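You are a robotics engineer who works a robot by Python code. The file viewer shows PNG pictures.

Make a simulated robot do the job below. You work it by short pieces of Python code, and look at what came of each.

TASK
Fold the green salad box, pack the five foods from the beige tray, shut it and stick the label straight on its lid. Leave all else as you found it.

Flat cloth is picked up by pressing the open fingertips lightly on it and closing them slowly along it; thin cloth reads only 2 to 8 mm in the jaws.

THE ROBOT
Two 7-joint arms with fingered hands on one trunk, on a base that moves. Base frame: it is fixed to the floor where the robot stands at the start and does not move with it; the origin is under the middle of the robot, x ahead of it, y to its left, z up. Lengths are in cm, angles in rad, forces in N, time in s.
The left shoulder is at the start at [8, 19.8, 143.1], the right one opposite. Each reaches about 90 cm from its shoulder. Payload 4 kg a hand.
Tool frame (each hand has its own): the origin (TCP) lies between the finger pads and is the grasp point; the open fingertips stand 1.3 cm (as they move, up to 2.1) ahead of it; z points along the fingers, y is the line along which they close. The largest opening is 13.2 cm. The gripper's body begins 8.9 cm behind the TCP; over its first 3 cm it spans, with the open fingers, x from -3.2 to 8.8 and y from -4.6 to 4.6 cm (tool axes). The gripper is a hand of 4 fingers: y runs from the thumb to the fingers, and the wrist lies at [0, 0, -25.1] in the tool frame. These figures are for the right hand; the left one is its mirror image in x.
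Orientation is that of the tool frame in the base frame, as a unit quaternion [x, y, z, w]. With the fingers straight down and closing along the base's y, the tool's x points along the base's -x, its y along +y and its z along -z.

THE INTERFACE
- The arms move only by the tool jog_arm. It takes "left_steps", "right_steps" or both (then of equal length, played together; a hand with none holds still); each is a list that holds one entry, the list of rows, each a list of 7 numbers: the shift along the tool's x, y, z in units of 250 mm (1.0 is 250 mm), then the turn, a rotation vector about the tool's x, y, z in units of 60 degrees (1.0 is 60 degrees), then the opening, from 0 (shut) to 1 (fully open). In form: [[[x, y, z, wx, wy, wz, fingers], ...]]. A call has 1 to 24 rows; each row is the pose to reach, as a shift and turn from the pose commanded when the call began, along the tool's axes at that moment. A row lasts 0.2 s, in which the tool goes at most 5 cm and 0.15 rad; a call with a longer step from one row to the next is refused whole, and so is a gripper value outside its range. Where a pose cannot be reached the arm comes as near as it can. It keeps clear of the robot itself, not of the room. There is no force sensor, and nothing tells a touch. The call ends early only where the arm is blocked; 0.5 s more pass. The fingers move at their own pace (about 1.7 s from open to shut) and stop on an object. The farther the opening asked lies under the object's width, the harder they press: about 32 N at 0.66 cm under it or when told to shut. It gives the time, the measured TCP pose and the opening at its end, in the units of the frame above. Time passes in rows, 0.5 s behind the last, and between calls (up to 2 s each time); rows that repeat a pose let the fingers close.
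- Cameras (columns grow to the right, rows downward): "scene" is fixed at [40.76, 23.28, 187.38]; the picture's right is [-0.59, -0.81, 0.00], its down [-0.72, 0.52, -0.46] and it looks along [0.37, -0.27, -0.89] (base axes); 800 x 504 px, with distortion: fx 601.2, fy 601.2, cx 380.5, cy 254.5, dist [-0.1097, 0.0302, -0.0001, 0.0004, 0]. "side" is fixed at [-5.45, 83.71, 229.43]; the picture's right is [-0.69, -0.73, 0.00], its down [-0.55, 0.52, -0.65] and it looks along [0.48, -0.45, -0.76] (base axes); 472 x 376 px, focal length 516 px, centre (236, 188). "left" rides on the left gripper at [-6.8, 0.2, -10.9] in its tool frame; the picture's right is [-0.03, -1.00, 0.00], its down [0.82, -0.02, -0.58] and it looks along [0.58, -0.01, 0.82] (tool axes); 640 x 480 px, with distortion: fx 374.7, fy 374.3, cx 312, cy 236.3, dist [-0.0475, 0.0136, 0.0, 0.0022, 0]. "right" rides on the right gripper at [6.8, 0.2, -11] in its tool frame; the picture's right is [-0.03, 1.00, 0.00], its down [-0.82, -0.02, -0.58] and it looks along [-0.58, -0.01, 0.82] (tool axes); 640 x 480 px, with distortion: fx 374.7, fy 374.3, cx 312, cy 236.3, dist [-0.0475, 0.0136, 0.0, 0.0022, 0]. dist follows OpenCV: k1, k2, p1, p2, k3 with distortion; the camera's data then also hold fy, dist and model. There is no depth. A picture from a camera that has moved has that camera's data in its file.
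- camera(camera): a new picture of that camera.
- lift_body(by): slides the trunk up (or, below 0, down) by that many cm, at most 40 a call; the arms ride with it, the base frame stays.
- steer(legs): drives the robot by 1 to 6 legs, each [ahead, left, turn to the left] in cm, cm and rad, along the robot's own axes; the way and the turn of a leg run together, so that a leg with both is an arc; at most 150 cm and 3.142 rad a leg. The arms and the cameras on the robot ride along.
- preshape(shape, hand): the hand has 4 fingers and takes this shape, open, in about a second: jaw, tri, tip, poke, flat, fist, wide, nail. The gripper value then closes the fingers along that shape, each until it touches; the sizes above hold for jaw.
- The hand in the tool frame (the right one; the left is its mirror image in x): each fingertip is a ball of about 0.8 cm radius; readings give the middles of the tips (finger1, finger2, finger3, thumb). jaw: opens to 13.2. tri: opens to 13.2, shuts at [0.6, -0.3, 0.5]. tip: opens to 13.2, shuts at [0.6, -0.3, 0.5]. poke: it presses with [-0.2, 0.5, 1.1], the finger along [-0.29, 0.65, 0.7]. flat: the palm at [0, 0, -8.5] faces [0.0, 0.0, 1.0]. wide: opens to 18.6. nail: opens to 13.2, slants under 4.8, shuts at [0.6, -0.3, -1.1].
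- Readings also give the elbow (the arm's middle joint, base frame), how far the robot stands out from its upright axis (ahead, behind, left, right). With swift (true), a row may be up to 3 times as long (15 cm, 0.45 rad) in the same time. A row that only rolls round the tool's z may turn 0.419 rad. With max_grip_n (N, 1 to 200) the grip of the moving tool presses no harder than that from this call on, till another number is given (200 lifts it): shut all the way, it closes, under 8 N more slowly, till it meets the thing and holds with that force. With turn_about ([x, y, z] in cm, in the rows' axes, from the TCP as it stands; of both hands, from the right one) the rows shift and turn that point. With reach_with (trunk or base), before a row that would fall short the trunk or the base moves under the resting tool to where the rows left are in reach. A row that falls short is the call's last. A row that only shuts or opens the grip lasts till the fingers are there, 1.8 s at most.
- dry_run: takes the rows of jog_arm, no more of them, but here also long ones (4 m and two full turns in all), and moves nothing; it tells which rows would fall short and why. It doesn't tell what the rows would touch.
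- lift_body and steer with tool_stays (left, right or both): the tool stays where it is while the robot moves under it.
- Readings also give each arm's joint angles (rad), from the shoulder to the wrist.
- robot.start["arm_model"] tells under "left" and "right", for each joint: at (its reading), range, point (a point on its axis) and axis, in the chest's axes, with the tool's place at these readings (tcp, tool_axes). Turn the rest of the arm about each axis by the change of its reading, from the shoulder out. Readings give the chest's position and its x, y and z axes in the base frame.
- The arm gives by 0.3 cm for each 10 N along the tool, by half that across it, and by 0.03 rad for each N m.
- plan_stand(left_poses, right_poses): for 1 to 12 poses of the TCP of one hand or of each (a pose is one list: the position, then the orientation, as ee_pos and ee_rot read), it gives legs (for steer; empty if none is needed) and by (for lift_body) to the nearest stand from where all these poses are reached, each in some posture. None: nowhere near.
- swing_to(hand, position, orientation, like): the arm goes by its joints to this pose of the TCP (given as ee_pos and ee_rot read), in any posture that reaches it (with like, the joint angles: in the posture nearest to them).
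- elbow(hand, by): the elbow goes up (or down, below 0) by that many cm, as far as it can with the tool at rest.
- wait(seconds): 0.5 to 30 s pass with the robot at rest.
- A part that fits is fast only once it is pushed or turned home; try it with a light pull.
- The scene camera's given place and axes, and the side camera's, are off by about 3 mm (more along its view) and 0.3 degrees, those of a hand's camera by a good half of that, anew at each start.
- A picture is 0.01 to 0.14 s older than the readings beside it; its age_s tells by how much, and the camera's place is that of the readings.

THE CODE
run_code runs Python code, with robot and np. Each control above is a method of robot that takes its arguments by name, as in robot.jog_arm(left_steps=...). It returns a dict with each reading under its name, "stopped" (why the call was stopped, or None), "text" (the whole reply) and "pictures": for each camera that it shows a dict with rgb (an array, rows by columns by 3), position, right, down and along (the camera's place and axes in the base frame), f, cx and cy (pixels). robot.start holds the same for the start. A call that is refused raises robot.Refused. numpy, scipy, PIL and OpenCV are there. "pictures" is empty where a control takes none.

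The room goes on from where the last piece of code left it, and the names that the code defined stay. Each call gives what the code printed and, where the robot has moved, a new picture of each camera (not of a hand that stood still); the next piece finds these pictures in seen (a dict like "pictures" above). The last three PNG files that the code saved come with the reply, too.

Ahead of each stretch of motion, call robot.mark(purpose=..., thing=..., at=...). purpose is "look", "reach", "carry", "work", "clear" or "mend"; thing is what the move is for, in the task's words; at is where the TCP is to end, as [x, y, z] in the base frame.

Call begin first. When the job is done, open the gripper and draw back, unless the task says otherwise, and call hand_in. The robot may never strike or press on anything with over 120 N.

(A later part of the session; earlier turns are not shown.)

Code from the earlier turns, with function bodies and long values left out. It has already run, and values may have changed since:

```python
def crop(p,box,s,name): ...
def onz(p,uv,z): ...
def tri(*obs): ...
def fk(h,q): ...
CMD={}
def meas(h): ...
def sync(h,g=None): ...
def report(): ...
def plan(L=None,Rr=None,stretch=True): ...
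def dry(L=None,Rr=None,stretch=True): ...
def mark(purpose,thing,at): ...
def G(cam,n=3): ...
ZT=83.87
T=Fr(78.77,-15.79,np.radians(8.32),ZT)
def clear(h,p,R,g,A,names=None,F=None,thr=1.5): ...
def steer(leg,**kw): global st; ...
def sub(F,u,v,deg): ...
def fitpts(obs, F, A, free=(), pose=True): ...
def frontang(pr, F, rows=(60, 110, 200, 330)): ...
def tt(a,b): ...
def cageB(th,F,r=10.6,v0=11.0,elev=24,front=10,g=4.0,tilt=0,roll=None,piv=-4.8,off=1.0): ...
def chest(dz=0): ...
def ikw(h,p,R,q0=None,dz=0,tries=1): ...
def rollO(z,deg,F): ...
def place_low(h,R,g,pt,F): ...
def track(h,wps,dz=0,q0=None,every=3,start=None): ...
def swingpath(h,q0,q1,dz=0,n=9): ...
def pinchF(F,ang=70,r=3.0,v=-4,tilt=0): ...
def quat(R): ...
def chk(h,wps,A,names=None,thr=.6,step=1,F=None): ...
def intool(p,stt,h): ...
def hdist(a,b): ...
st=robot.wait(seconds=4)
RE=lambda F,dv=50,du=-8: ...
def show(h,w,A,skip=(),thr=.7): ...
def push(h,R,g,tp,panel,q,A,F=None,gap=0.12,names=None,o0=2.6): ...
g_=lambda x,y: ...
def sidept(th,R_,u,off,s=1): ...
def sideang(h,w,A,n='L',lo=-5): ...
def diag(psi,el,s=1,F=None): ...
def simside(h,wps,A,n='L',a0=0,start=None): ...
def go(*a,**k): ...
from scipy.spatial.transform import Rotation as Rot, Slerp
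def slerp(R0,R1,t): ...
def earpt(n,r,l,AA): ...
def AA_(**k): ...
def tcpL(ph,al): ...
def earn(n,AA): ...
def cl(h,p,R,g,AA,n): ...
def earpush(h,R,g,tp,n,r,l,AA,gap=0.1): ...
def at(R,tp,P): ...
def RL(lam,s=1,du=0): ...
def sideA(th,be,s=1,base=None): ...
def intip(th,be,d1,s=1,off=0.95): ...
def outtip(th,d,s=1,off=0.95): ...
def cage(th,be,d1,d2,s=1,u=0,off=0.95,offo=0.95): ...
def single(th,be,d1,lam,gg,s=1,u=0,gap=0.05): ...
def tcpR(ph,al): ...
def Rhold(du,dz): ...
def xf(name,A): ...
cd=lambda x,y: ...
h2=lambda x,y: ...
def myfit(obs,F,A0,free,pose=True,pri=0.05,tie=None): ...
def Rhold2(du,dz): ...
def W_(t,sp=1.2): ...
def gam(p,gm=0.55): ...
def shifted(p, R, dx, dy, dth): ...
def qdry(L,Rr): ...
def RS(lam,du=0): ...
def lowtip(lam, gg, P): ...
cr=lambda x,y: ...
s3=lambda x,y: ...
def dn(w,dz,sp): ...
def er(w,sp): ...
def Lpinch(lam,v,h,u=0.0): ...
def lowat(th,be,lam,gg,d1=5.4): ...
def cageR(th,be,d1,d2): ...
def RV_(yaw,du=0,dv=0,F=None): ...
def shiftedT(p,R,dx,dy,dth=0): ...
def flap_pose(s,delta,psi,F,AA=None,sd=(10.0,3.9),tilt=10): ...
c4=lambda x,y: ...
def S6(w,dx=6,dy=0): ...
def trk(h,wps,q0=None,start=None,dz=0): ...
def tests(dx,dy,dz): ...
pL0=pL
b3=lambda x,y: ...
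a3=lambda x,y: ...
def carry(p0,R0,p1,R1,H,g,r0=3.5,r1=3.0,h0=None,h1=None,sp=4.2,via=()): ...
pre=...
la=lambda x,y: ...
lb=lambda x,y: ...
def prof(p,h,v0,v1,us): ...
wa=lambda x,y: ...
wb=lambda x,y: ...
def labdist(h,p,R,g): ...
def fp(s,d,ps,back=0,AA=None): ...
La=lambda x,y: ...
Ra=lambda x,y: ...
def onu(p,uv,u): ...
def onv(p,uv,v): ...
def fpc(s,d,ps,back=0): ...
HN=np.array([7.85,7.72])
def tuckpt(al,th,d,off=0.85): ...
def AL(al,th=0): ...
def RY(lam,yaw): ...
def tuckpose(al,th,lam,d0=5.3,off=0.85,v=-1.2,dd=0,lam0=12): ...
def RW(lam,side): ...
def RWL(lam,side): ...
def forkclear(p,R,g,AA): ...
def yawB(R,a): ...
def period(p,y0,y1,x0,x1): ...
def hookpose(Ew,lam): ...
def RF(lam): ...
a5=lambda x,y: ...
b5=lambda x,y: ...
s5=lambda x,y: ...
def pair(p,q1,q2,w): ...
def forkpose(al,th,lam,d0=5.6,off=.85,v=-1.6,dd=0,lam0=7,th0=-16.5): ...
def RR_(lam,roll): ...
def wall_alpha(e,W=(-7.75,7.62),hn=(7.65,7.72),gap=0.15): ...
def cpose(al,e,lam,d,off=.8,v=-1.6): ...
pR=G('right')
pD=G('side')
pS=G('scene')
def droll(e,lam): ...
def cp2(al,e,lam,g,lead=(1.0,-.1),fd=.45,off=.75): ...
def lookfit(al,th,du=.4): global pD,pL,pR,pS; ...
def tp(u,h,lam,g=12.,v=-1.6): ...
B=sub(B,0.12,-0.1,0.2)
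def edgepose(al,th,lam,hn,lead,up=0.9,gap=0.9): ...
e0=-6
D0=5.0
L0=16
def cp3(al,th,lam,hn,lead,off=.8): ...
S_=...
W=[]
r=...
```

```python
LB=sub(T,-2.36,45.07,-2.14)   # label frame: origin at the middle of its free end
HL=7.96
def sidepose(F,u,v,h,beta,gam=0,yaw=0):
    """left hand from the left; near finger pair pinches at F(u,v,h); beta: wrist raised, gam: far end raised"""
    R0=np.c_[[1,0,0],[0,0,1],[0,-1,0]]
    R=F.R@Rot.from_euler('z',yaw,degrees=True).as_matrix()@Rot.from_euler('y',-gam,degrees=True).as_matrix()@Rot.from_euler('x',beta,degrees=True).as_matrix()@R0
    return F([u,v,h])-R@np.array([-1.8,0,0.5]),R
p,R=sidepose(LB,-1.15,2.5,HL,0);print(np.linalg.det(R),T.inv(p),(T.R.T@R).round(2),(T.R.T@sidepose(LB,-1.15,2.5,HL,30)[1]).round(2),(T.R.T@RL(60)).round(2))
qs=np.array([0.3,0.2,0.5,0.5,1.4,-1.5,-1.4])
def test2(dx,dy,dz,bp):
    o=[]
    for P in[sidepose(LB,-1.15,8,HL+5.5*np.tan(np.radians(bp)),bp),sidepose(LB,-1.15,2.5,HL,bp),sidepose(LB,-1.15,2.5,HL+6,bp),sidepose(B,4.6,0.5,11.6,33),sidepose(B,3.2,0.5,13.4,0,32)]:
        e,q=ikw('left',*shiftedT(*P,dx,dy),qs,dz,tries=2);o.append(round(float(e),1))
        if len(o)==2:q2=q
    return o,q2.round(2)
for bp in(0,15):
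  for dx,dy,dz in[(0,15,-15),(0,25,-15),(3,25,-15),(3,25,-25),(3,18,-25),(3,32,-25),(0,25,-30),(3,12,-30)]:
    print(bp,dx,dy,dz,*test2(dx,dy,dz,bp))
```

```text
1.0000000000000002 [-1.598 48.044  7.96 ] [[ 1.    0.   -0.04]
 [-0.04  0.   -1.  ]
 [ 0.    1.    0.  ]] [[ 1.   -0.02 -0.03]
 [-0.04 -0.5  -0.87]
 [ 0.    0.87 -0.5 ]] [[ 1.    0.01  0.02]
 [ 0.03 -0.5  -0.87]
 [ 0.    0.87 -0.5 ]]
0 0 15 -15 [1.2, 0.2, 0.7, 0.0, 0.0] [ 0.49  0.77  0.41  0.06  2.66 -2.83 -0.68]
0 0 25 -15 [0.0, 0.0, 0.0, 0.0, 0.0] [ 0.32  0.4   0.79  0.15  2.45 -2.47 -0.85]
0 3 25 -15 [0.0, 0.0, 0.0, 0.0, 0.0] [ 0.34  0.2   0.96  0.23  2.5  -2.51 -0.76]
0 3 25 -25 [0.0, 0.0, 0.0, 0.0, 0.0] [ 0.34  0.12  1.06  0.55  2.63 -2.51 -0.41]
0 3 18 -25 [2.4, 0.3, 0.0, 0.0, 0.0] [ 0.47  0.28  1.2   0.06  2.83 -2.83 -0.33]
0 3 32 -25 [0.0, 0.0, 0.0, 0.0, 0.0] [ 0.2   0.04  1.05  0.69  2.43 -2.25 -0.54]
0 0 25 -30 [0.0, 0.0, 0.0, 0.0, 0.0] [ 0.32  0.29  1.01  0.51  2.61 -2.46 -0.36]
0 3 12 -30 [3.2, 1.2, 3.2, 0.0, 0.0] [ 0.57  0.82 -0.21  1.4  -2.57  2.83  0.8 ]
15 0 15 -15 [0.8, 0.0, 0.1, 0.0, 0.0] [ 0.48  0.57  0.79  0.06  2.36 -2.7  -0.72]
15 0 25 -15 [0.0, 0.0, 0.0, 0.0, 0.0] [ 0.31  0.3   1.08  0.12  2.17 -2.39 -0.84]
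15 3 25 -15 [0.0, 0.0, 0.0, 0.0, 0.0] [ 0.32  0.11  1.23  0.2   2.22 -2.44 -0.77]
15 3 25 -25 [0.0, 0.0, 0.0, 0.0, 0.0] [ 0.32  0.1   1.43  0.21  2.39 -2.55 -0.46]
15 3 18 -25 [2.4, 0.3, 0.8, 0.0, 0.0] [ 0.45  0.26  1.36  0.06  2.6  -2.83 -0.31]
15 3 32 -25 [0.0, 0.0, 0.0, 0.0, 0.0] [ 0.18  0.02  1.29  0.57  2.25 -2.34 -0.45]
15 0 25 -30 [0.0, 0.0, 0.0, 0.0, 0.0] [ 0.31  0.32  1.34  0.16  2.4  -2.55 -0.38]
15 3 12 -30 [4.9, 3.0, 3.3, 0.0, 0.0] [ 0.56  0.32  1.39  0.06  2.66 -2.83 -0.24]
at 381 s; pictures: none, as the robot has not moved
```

```python
def test3(dx,dy,dz,bp):
    o=[];qq=[]
    for P in[sidepose(LB,-1.15,8,HL+5.5*np.tan(np.radians(bp)),bp),sidepose(LB,-1.15,2.5,HL,bp),sidepose(LB,-1.15,2.5,HL+6,bp),sidepose(B,4.6,0.5,11.6,33),sidepose(B,3.2,0.5,13.4,5,32),sidepose(B,4.0,0.5,11.5,20,15)]:
        e,q=ikw('left',*shiftedT(*P,dx,dy),qs,dz,tries=1);o.append(round(float(e),1));qq.append(q)
    c,Rc=chest(dz);w=[np.linalg.norm(fk('left',q)[2][5]-fk('left',q)[2][1]).round(1) for q in(qq[0],qq[3],qq[4])]
    return o,w,qq[1].round(2),qq[4].round(2)
for bp in(0,12):
  for dx,dy,dz in[(3,27,0),(5,27,0),(5,24,0),(3,27,-6),(3,25,-10),(2,26,-14)]:
    print(bp,dx,dy,dz,*test3(dx,dy,dz,bp))
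print(T.inv(st['chest position']),T.inv(B.o),np.degrees(B.th-T.th))
crop(pD,(0,220,300,376),3,'/tmp/a.png')
```

```text
0 3 27 0 [1.6, 0.6, 0.0, 0.0, 0.0, 0.0] [np.float64(64.7), np.float64(61.2), np.float64(61.8)] [ 0.3   0.85 -0.21  0.33  2.21 -2.3  -1.37] [-0.57  0.48  0.28  0.56  1.95 -1.08 -2.09]
0 5 27 0 [0.7, 0.0, 0.0, 0.0, 0.0, 0.0] [np.float64(64.7), np.float64(59.8), np.float64(60.5)] [ 0.31  0.63  0.14  0.19  2.24 -2.35 -1.34] [-0.59  0.37  0.36  0.64  1.91 -1.05 -2.04]
0 5 24 0 [1.3, 0.1, 0.0, 0.0, 0.0, 0.0] [np.float64(64.7), np.float64(58.2), np.float64(59.2)] [ 0.37  0.84 -0.21  0.33  2.26 -2.43 -1.3 ] [-0.54  0.27  0.43  0.71  1.9  -1.11 -1.98]
0 3 27 -6 [0.0, 0.0, 0.0, 0.0, 0.0, 0.0] [np.float64(63.4), np.float64(58.9), np.float64(58.6)] [ 0.3   0.42  0.58  0.15  2.33 -2.39 -1.12] [-0.57  0.34  0.49  0.7   1.8  -1.08 -1.83]
0 3 25 -10 [0.0, 0.0, 0.0, 0.0, 0.0, 0.0] [np.float64(61.8), np.float64(56.6), np.float64(55.8)] [ 0.34  0.33  0.8   0.1   2.41 -2.48 -0.97] [-0.53  0.24  0.63  0.8   1.73 -1.14 -1.66]
0 2 26 -14 [0.0, 0.0, 0.0, 0.0, 0.0, 0.0] [np.float64(60.2), np.float64(57.0), np.float64(55.4)] [ 0.31  0.26  0.87  0.24  2.45 -2.46 -0.83] [-0.54  0.28  0.67  0.79  1.68 -1.15 -1.56]
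12 3 27 0 [0.0, 0.0, 0.0, 0.0, 0.0, 0.0] [np.float64(62.9), np.float64(61.2), np.float64(61.8)] [ 0.29  0.42  0.52  0.21  2.02 -2.21 -1.28] [-0.57  0.48  0.28  0.56  1.95 -1.08 -2.09]
12 5 27 0 [0.0, 0.0, 0.0, 0.0, 0.0, 0.0] [np.float64(61.4), np.float64(59.8), np.float64(60.5)] [ 0.3   0.27  0.67  0.23  2.04 -2.24 -1.24] [-0.59  0.37  0.36  0.64  1.91 -1.05 -2.04]
12 5 24 0 [0.0, 0.0, 0.0, 0.0, 0.0, 0.0] [np.float64(62.4), np.float64(58.2), np.float64(59.2)] [ 0.36  0.35  0.64  0.14  2.04 -2.3  -1.26] [-0.54  0.27  0.43  0.71  1.9  -1.11 -1.98]
12 3 27 -6 [0.0, 0.0, 0.0, 0.0, 0.0, 0.0] [np.float64(59.6), np.float64(58.9), np.float64(58.6)] [ 0.29  0.22  0.86  0.24  2.12 -2.29 -1.06] [-0.57  0.34  0.49  0.7   1.8  -1.08 -1.83]
12 3 25 -10 [0.0, 0.0, 0.0, 0.0, 0.0, 0.0] [np.float64(58.3), np.float64(56.6), np.float64(55.8)] [ 0.33  0.19  1.03  0.15  2.19 -2.39 -0.95] [-0.53  0.24  0.63  0.8   1.73 -1.14 -1.66]
12 2 26 -14 [0.0, 0.0, 0.0, 0.0, 0.0, 0.0] [np.float64(57.0), np.float64(57.0), np.float64(55.4)] [ 0.3   0.17  1.11  0.2   2.23 -2.39 -0.83] [-0.54  0.28  0.67  0.79  1.68 -1.15 -1.56]
[-58.568  12.223  51.54 ] [-7.779  5.268  0.   ] 1.499999999999999
at 381 s; pictures: a.png
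```

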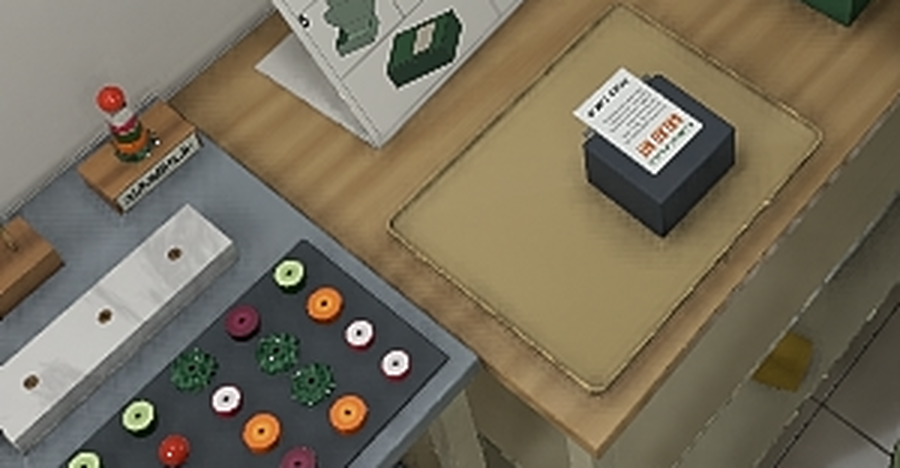

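```python
crop(pL0,(440,60,640,400),3,'/tmp/a.png');crop(pS,(0,330,160,504),5,'/tmp/b.png')
for hh in(-3,0,3,6): print(hh,[T.inv(onz(pD,(x/3,220+y/3),ZT+hh))[:2].round(1).tolist() for x,y in[(477,355),(205,135),(395,363),(289,274),(600,443)]],[T.inv(onz(pS,q,ZT+hh))[:2].round(1).tolist() for q in[(20,400),(70,470),(100,500)]],[T.inv(onz(pre,q,ZT+hh))[:2].round(1).tolist() for q in[(200,385),(400,405)]])
```

```text
-3 [[-8.5, 71.9], [33.6, 71.7], [-2.6, 77.6], [13.2, 77.5], [-24.2, 71.1]] [[32.4, 75.2], [15.2, 74.8], [7.3, 73.6]] [[5.1, 79.4], [-10.5, 78.7]]
0 [[-9.7, 72.6], [31.5, 72.5], [-3.9, 78.2], [11.6, 78.2], [-25.1, 71.9]] [[30.6, 74.3], [13.8, 73.9], [6.2, 72.8]] [[4.5, 74.5], [-8.2, 73.9]]
3 [[-11.0, 73.4], [29.4, 73.3], [-5.3, 78.9], [9.9, 78.8], [-26.0, 72.6]] [[28.8, 73.4], [12.5, 73.1], [5.1, 71.9]] [[3.9, 69.6], [-5.9, 69.1]]
6 [[-12.2, 74.2], [27.3, 74.1], [-6.6, 79.6], [8.3, 79.5], [-26.9, 73.4]] [[27.0, 72.6], [11.2, 72.2], [4.0, 71.1]] [[3.3, 64.6], [-3.6, 64.4]]
at 381 s; pictures: a.png, b.png
```

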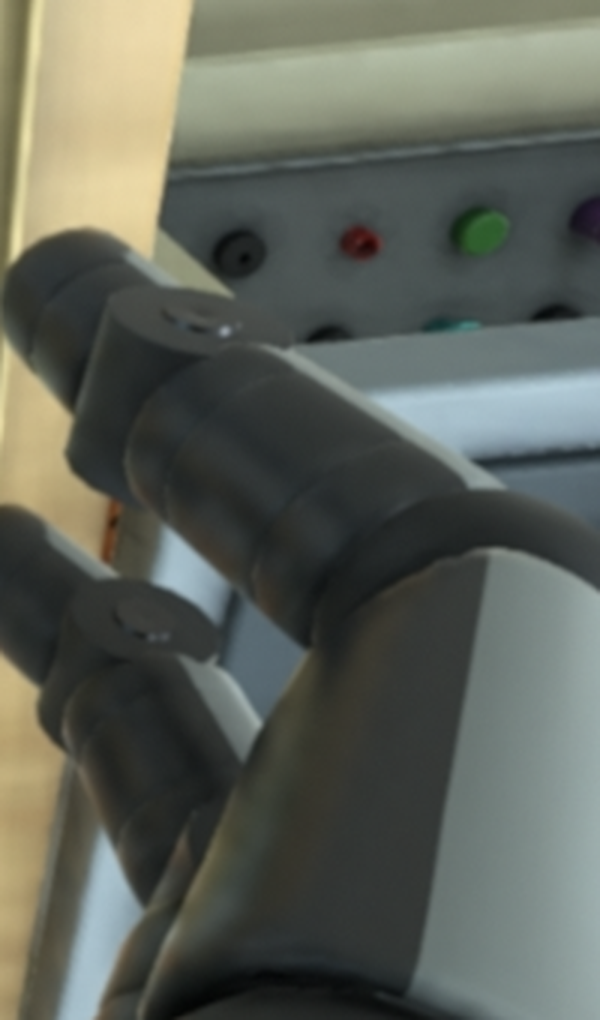

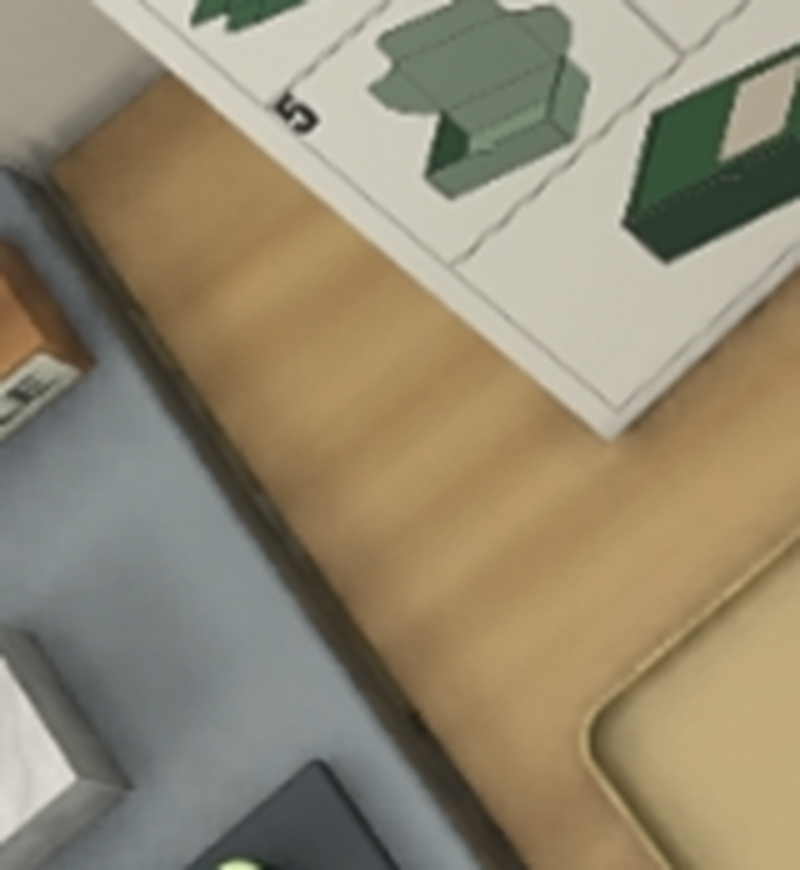

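```python
DX,DY=3.0,27.0;BP=12
pp,Rp=sidepose(LB,-1.15,8.5,HL+7.5,BP);pL_pre=pp-T.d([DX,DY,0]);print(T.inv(pL_pre))
p0,R0=CMD['left'][0],CMD['left'][1]
Lw=[(p0,R0,5,-1.5),(p0+B.d([1.3,1.2,2.5]),slerp(R0,Rp,.06),5,-1.3),(B([11.3,6.5,12.5]),slerp(R0,Rp,.3),4.6,-2),(B([8,14,15.3]),slerp(R0,Rp,.65),4,-2.8),(pL_pre,Rp,3.6,-2.9)]
def lidpt(al,s=13.4,off=.9,hn=(7.75,7.72)):
    a=np.radians(al);return np.array(hn)+s*np.array([-np.cos(a),np.sin(a)])+off*np.array([np.sin(a),np.cos(a)])
Rw=[tp(-8.7,9.1,30)+(-1.5,),tp(-9.0,12.3,26,11.5)+(-1.3,),tp(-7.6,14.6,20,10.5)+(-1.3,),tp(-5.2,14.8,15,10)+(-1.3,),tp(*lidpt(20.5),13,10)+(-1.2,),tp(*lidpt(10),11,10)+(-2,),tp(*lidpt(1),10,10)+(-2,),tp(*lidpt(-2.6),10,10)+(-1.4,)]
Q,n=plan(Lw,Rw,False);print(n,[len(q) for q in Q.values()])
print([hdist(a,b)[0] for a,b in zip(Q['left'],Q['right'])])
chk('left',Lw,AL(20,97),thr=.8);chk('right',Rw[:4],AL(20.5,96),thr=.8)
print(dry(Lw,Rw,stretch=False)['text'][:200]);print(track('left',Lw),B.inv(Rw[-1][0]))
```

```text
[-4.375 27.029 15.564]
12 [12, 12]
[3.6, 4.2, 5.8, 5.3, 4.3, 5.3, 7.7, 10.4, 13.1, 15.9, 18.5, 18.5]
0 [10.4  0.8  5.2] {'back': (0.12, 'F2.4'), 'lid': (0.12, 'F2.4')}
1 [10.8  1.2  6. ] {'back': (0.54, 'F2.8'), 'lid': (0.54, 'F2.8')}
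0 [-2.4 -1.6 12.8] {'front': (0.43, 'F3.0'), 'tuck': (-0.28, 'F3.0')}
1 [-3.1 -1.6 13.6] {'tuck': (0.65, 'F3.0')}
12 rows: every row is in reach
left fingertips at the last pose, as now bent (base frame): [[68.8, 9.0, 102.5], [72.4, 9.4, 102.5], [72.3, 10.6, 96.2], [68.7, 10.3, 96.1]]
right fingertips at the last pose, as now bent (base frame): [[64.2, -16.1, 91.6], [63.6, -12.6, 91.6], [76.7, -10.3, 94.1], [77.4, -13.8, 94.1]]
every row is in reach
left fingertips at the last pose, as now bent (base frame): [[68.8, 9.0, 102.5], [72.4, 9.4, 102.5], [72.3, 10.6, 96.2], [68.7, 10.3, 96.1]]
right fingertips at the last pose, as
(0.0, array([ 0.4 ,  0.36,  0.84,  0.06,  2.18, -2.46, -1.02])) [-0.052 -1.6    9.511]
at 381 s; pictures: scene, side
```

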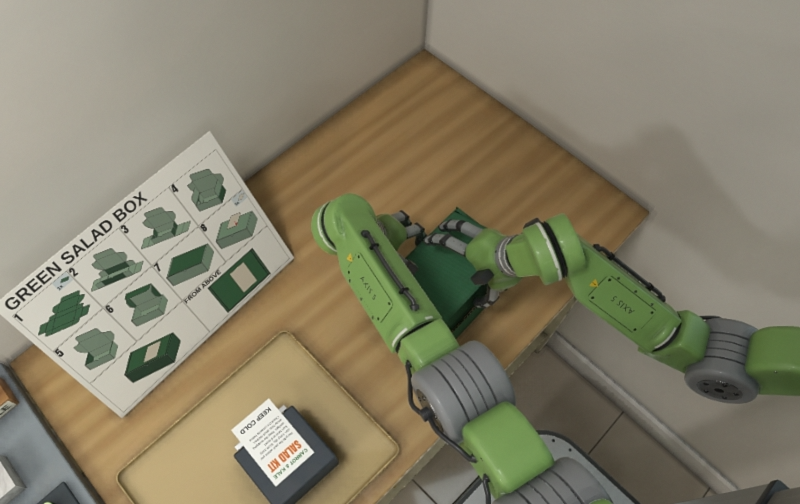

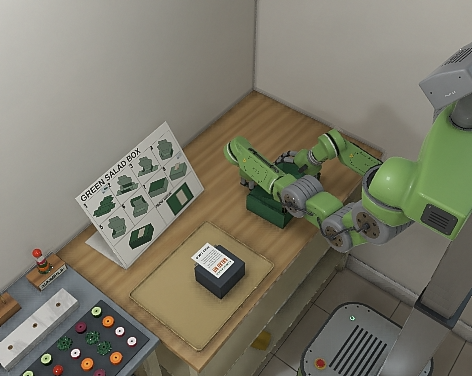

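```python
mark('work','lid of the salad box',Rw[-1][0])
go(Lw,Rw,stretch=False)
r=lookfit(0,88,.2);print(r[1]['lid'])
crop(pS,(340,180,560,380),4,'/tmp/a.png')
```

```text
left tcp [ 3.89 21.65 15.55] err [-0.08 -0.02 -0.01] rot [-0.3 -0.2  0.2] w 3.48 q [ 0.4   0.33  0.83  0.17  2.22 -2.48 -0.96]
   tips [[1.99, 20.73, 17.98], [5.56, 20.47, 17.95], [5.67, 21.56, 12.92], [2.09, 21.84, 12.96]]
right tcp [-0.13 -1.3   9.95] err [-0.08  0.3   0.44] rot [0.1 0.8 0. ] w 10.14 q [-0.29 -0.26  1.12  1.09  2.3   2.25 -0.56]
   tips [[-5.79, -3.02, 8.47], [-5.82, 0.51, 8.54], [5.66, 0.47, 10.31], [5.69, -3.07, 10.31]]
clock 384.7 stopped None trunk [-76.1, 7.9]
fit [-0.02 -0.13  0.97 85.37 89.62] n [162, 243, 134] med 0.139
85.4
at 385 s; pictures: scene, right, left, side, b.png, c.png, a.png
```

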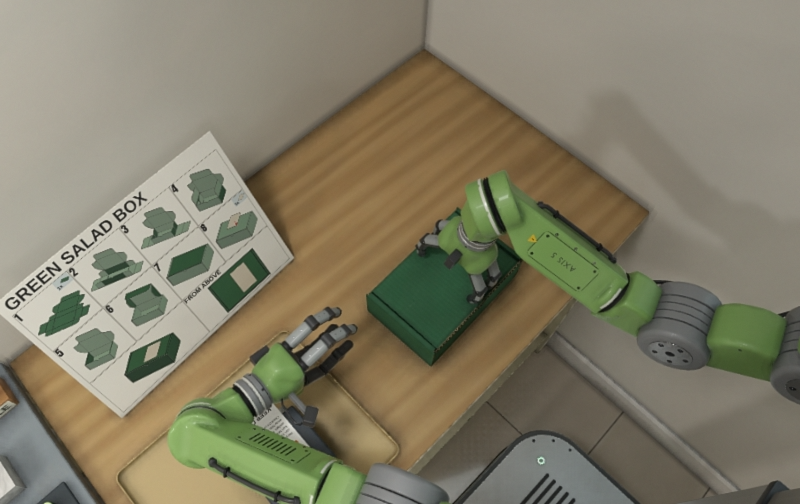

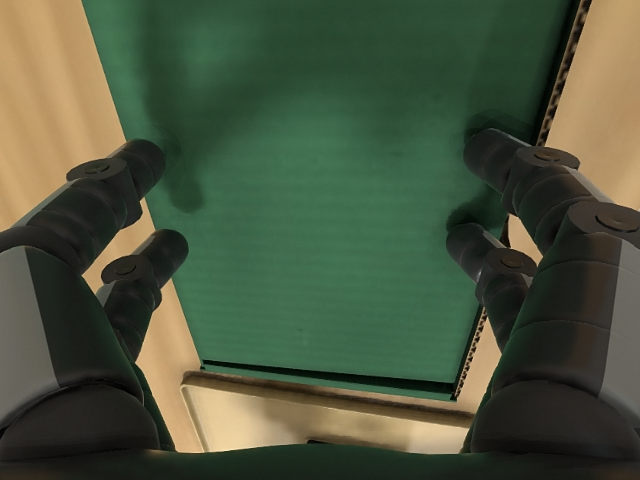

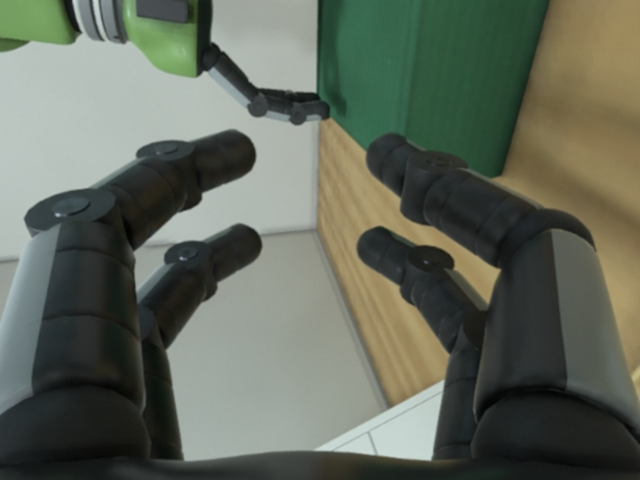

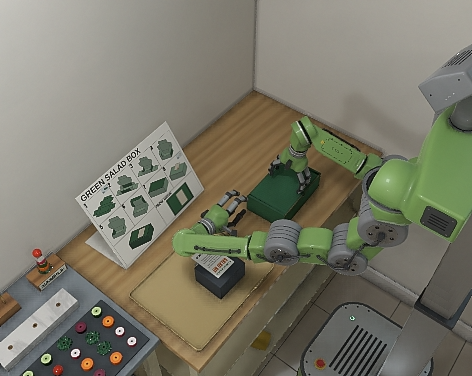

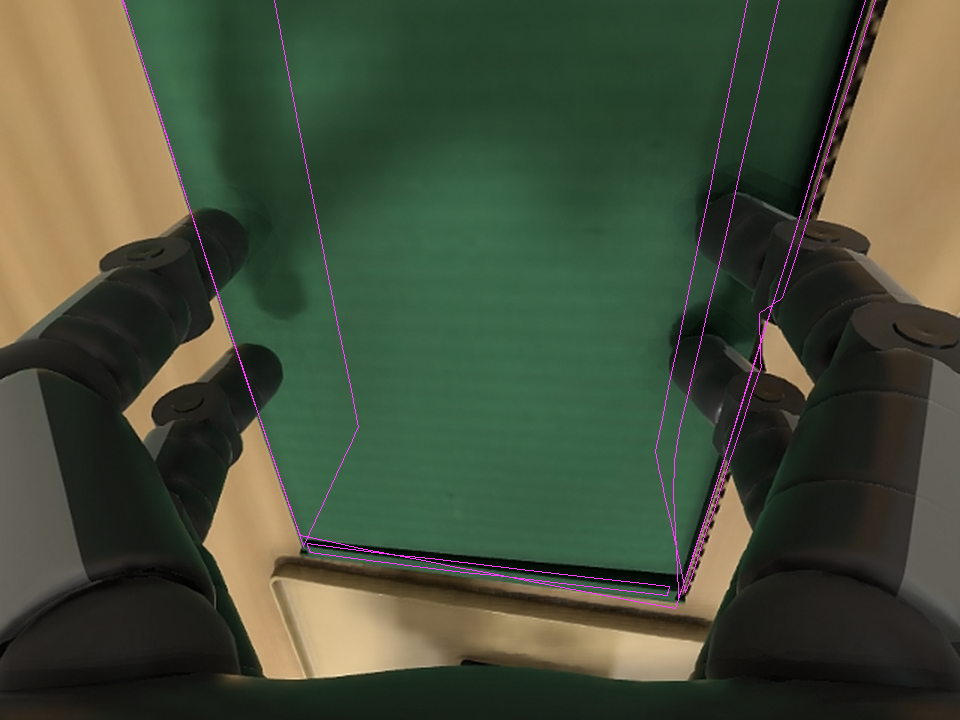

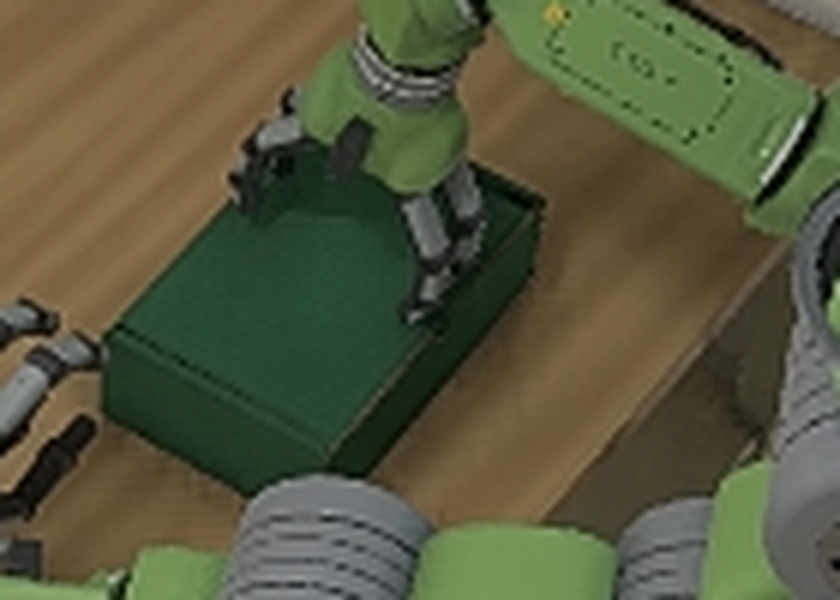

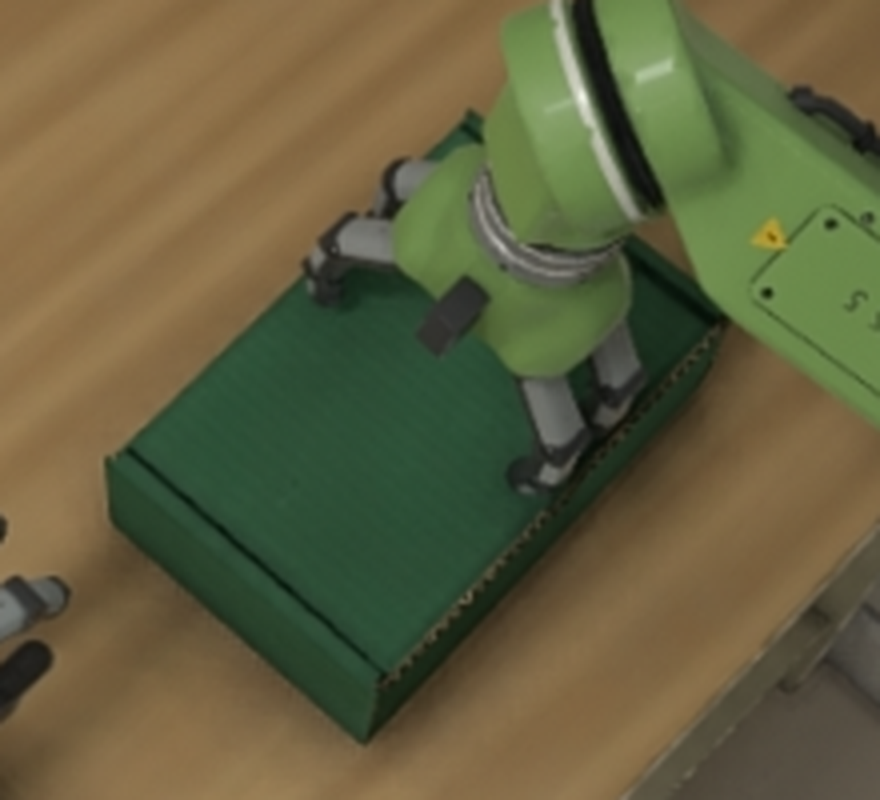

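```python
pw=B([-2.5,-13,19.5]);Rwait=RF(12)
W=[(CMD['right'][0]+B.d([-.3,0,3]),None,10,2.5),(B([-1.5,-6,17]),Rwait,10,3.5),(pw,Rwait,10,3.5)]
qr=np.array(st['right_joint angles'])
for f_ in(0,.33,.66,1):
    e,qr=ikw('right',*shiftedT(pw,Rwait,DX*f_,DY*f_),qr);print(round(e,2),qr.round(2),fk('right',qr)[2][2:4].round(1).tolist())
r=qdry(None,W);print(r)
if r.startswith('every'):
    mark('clear','lid of the salad box',pw)
    go(None,W);r=lookfit(0,88,.2);crop(pS,(340,180,560,380),4,'/tmp/a.png')
```

```text
0.0 [ 0.01 -0.5   1.52  1.12  2.17  2.5  -1.02] [[-0.2, -19.7, -14.7], [16.0, -19.8, -20.4]]
0.0 [ 0.26 -0.51  1.55  1.08  2.24  2.48 -1.23] [[-0.1, -17.6, -14.6], [15.8, -21.8, -19.9]]
0.0 [ 0.49 -0.4   1.54  0.95  2.3   2.46 -1.43] [[2.1, -16.6, -15.4], [16.9, -24.5, -19.1]]
0.0 [ 0.69 -0.18  1.45  0.78  2.36  2.42 -1.59] [[5.5, -17.8, -16.5], [18.7, -28.7, -18.0]]
every row is in reach
left tcp [ 4.08 21.58 15.56] err [ 0.11 -0.08 -0.  ] rot [-0.3 -0.2  0.2] w 3.48 q [ 0.4   0.32  0.8   0.22  2.24 -2.5  -0.93]
   tips [[2.18, 20.67, 17.99], [5.75, 20.4, 17.96], [5.86, 21.49, 12.93], [2.28, 21.78, 12.97]]
right tcp [ -2.71 -13.01  19.48] err [-0.21 -0.01 -0.02] rot [0.3 0.2 0.2] w 10.08 q [ 0.01 -0.52  1.53  1.13  2.15  2.53 -1.04]
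   tips [[-8.29, -14.73, 17.75], [-8.29, -11.2, 17.81], [3.06, -11.22, 20.1], [3.1, -14.76, 20.1]]
clock 386.4 stopped None trunk [-76.1, 7.9]
fit [-0.1  -0.14  0.76 84.16 89.43] n [209, 271, 336] med 0.133
at 386 s; pictures: scene, right, side, b.png, c.png, a.png
```

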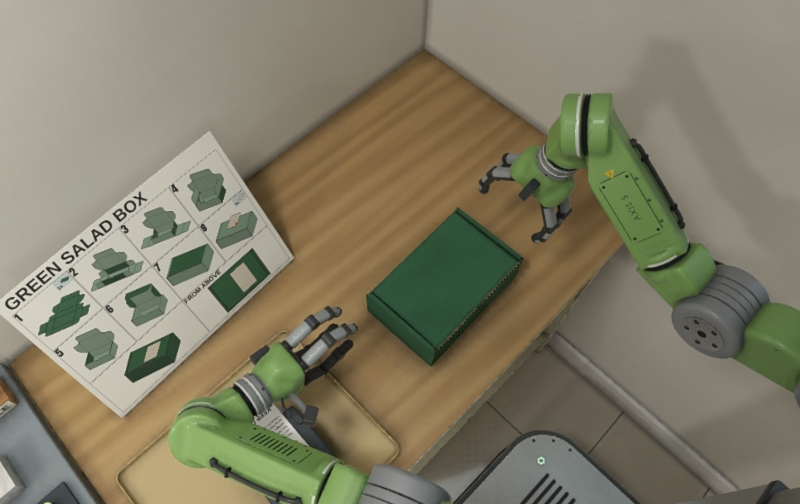

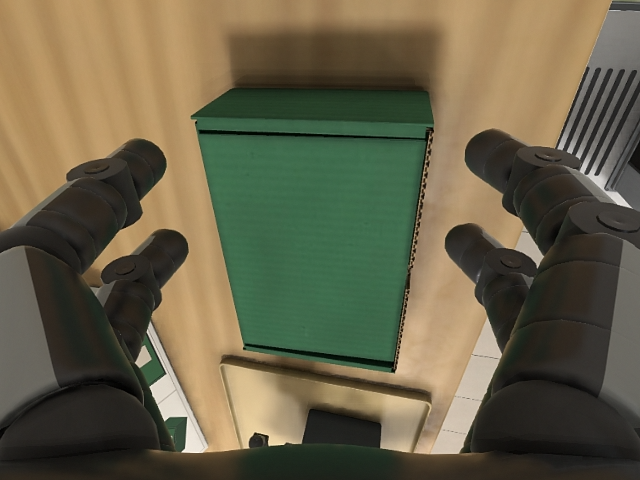

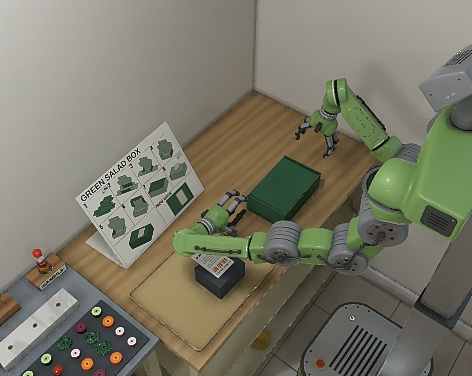

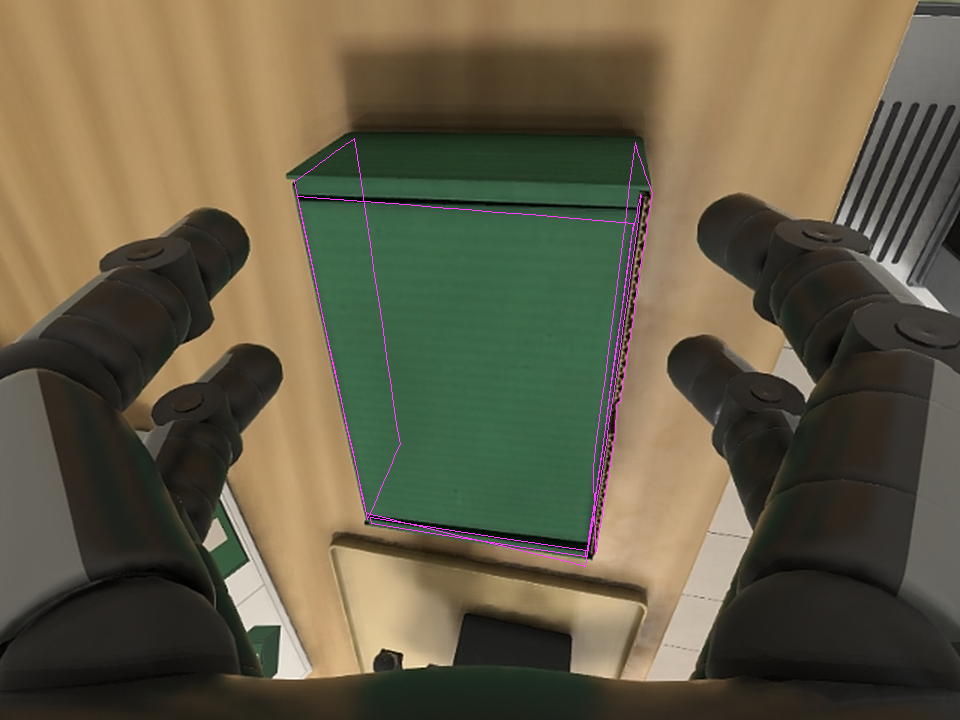

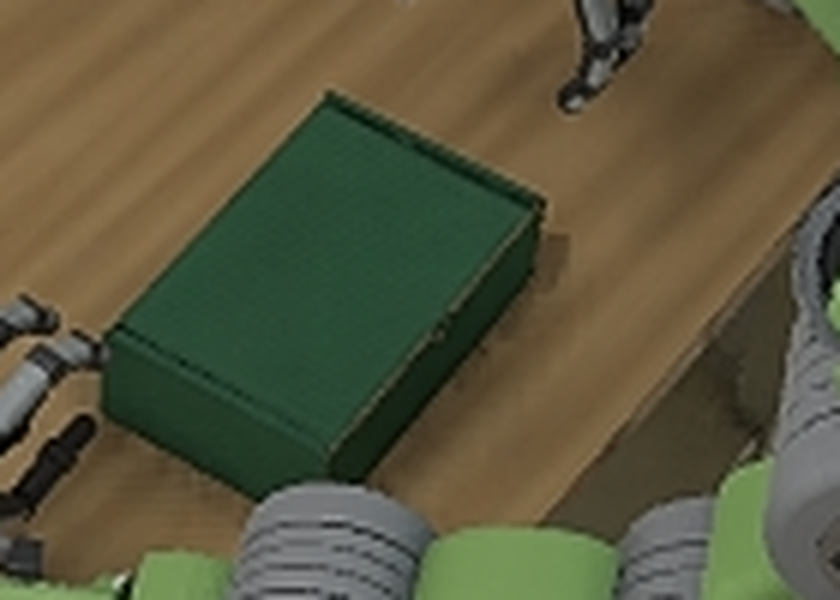

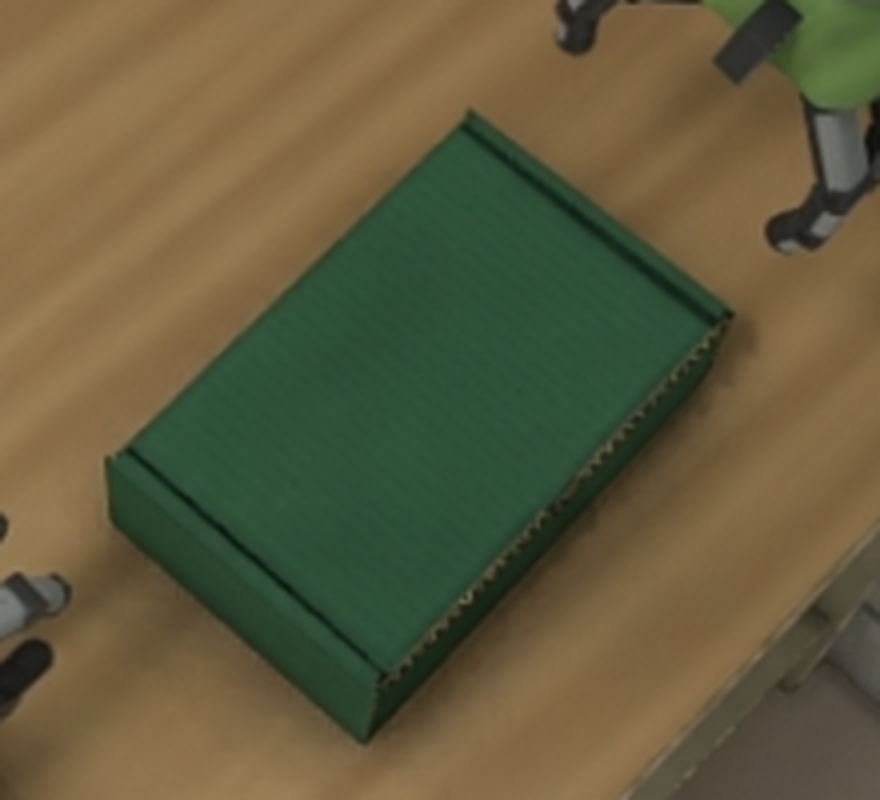

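```python
crop(pR,(180,70,450,390),3.5,'/tmp/a.png')
pR_lid=pR;pS_lid=pS;pD_lid=pD
errs={h:CMD[h][0]-meas(h)[0] for h in CMD}
print(st['robot x, y, heading'],T.inv(st['chest position']))
```

```text
[18.32, -12.17, 0.136] [-58.613  12.19   51.18 ]
at 386 s; pictures: a.png
```

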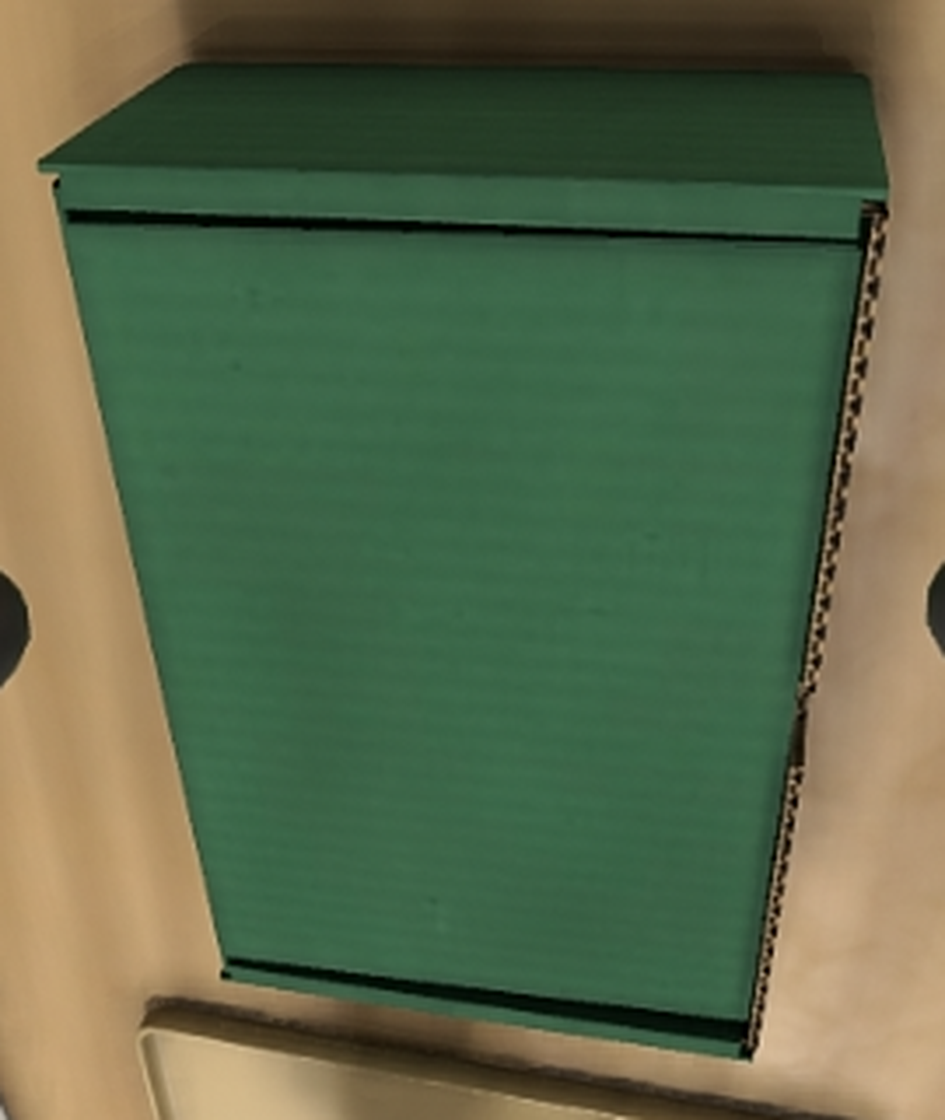

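```python
r35=lambda x,y:(180+(x+.5)/3.5-.5,70+(y+.5)/3.5-.5);s4=lambda x,y:(340+x/4-.375,180+y/4-.375)
for n,qr_,qs_ in[('rear R',(68,223),(462,127)),('rear L',(226,955),(135,448)),('front L',(742,1022),(388,672)),('front R',(859,249),(716,328))]:
    X,e=tri((pR_lid,r35(*qr_)),(pS_lid,s4(*qs_)));print(n,B.inv(X).round(2),e,[B.inv(onz(pR_lid,r35(*qr_),ZT+h))[:2].round(2).tolist() for h in(7.5,7.8)])
print([B.inv(onz(pR_lid,r35(*q),ZT+7.75))[:2].round(2).tolist() for q in[(38,166),(889,193),(752,1060),(221,978)]])
mark('reach','label',sidepose(LB,-1.15,8.5,HL+7.5,BP)[0])
steer([DX-0.25,DY,0],tool_stays='right')
report();print(T.inv(meas('left')[0]),T.inv(st['chest position']))
```

```text
rear R [  7.54 -11.04   7.88] [array([0.2, 0. ]), array([-0. , -0.1])] [[7.77, -10.89], [7.6, -11.01]]
rear L [ 7.23 10.96  7.79] [array([ 0.9, -0. ]), array([-0.3, -0.4])] [[7.5, 11.39], [7.33, 10.98]]
front L [-7.45 10.83  7.45] [array([-0.2,  0. ]), array([0.1, 0.1])] [[-7.47, 10.76], [-7.44, 10.36]]
front R [ -7.34 -11.2    7.55] [array([ 0.6, -0.1]), array([-0.2, -0.1])] [[-7.31, -11.17], [-7.29, -11.28]]
[[8.02, -12.11], [-7.64, -12.28], [-7.88, 12.04], [7.68, 12.19]]
base [18.34, 14.84, 0.131] None
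left tcp [ 8.06 47.84 15.53] err [-0.61 -0.16 -0.03] rot [-0.2 -0.2  0.2] w 3.48 q [ 0.4   0.32  0.8   0.22  2.24 -2.5  -0.92]
   tips [[6.15, 46.93, 17.96], [9.72, 46.65, 17.93], [9.83, 47.74, 12.9], [6.26, 48.05, 12.94]]
right tcp [ -2.92 -13.29  19.63] err [-0.42 -0.29  0.13] rot [-0.   0.1 -0.2] w 10.08 q [ 0.69 -0.2   1.46  0.8   2.35  2.45 -1.61]
   tips [[-8.51, -14.99, 17.89], [-8.48, -11.46, 17.94], [2.86, -11.54, 20.25], [2.88, -15.08, 20.27]]
clock 392.5 stopped None trunk [-76.0, 8.0]
[-0.977 53.302 15.53 ] [-55.401  39.128  51.26 ]
at 392 s; pictures: scene, right, left, side
```

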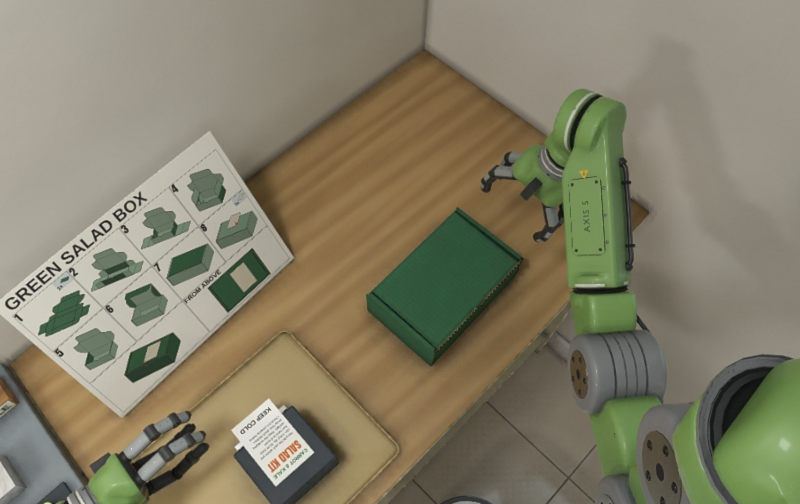

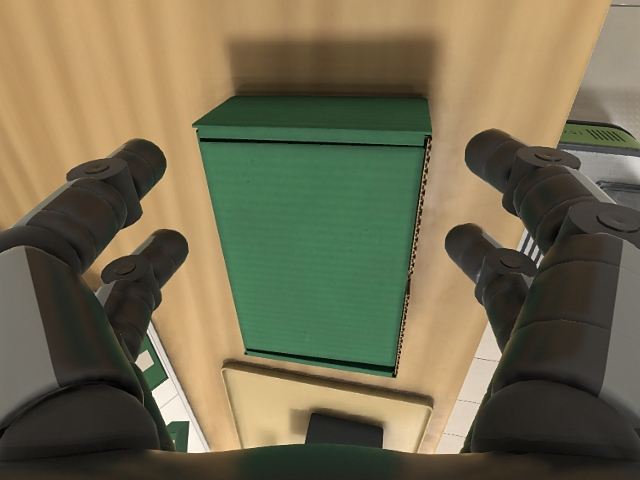

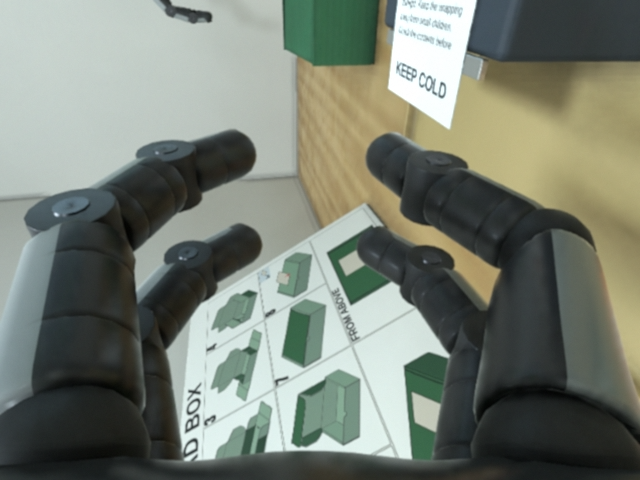

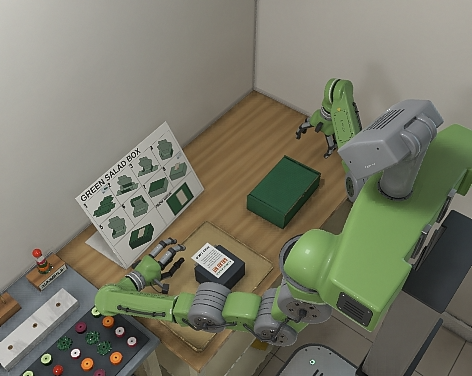

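```python
B=sub(B,0.0,-0.11,0.55)
CMD['left'][0]=meas('left')[0]+errs['left'];CMD['left'][1]=meas('left')[1];sync('right')
pL=G('left');pS=G('scene');pD=G('side')
crop(pL,(370,0,500,140),7,'/tmp/a.png');crop(pL,(250,200,450,460),4,'/tmp/b.png');crop(pS,(110,160,300,400),5,'/tmp/c.png')
```

```text
at 392 s; pictures: a.png, b.png, c.png
```

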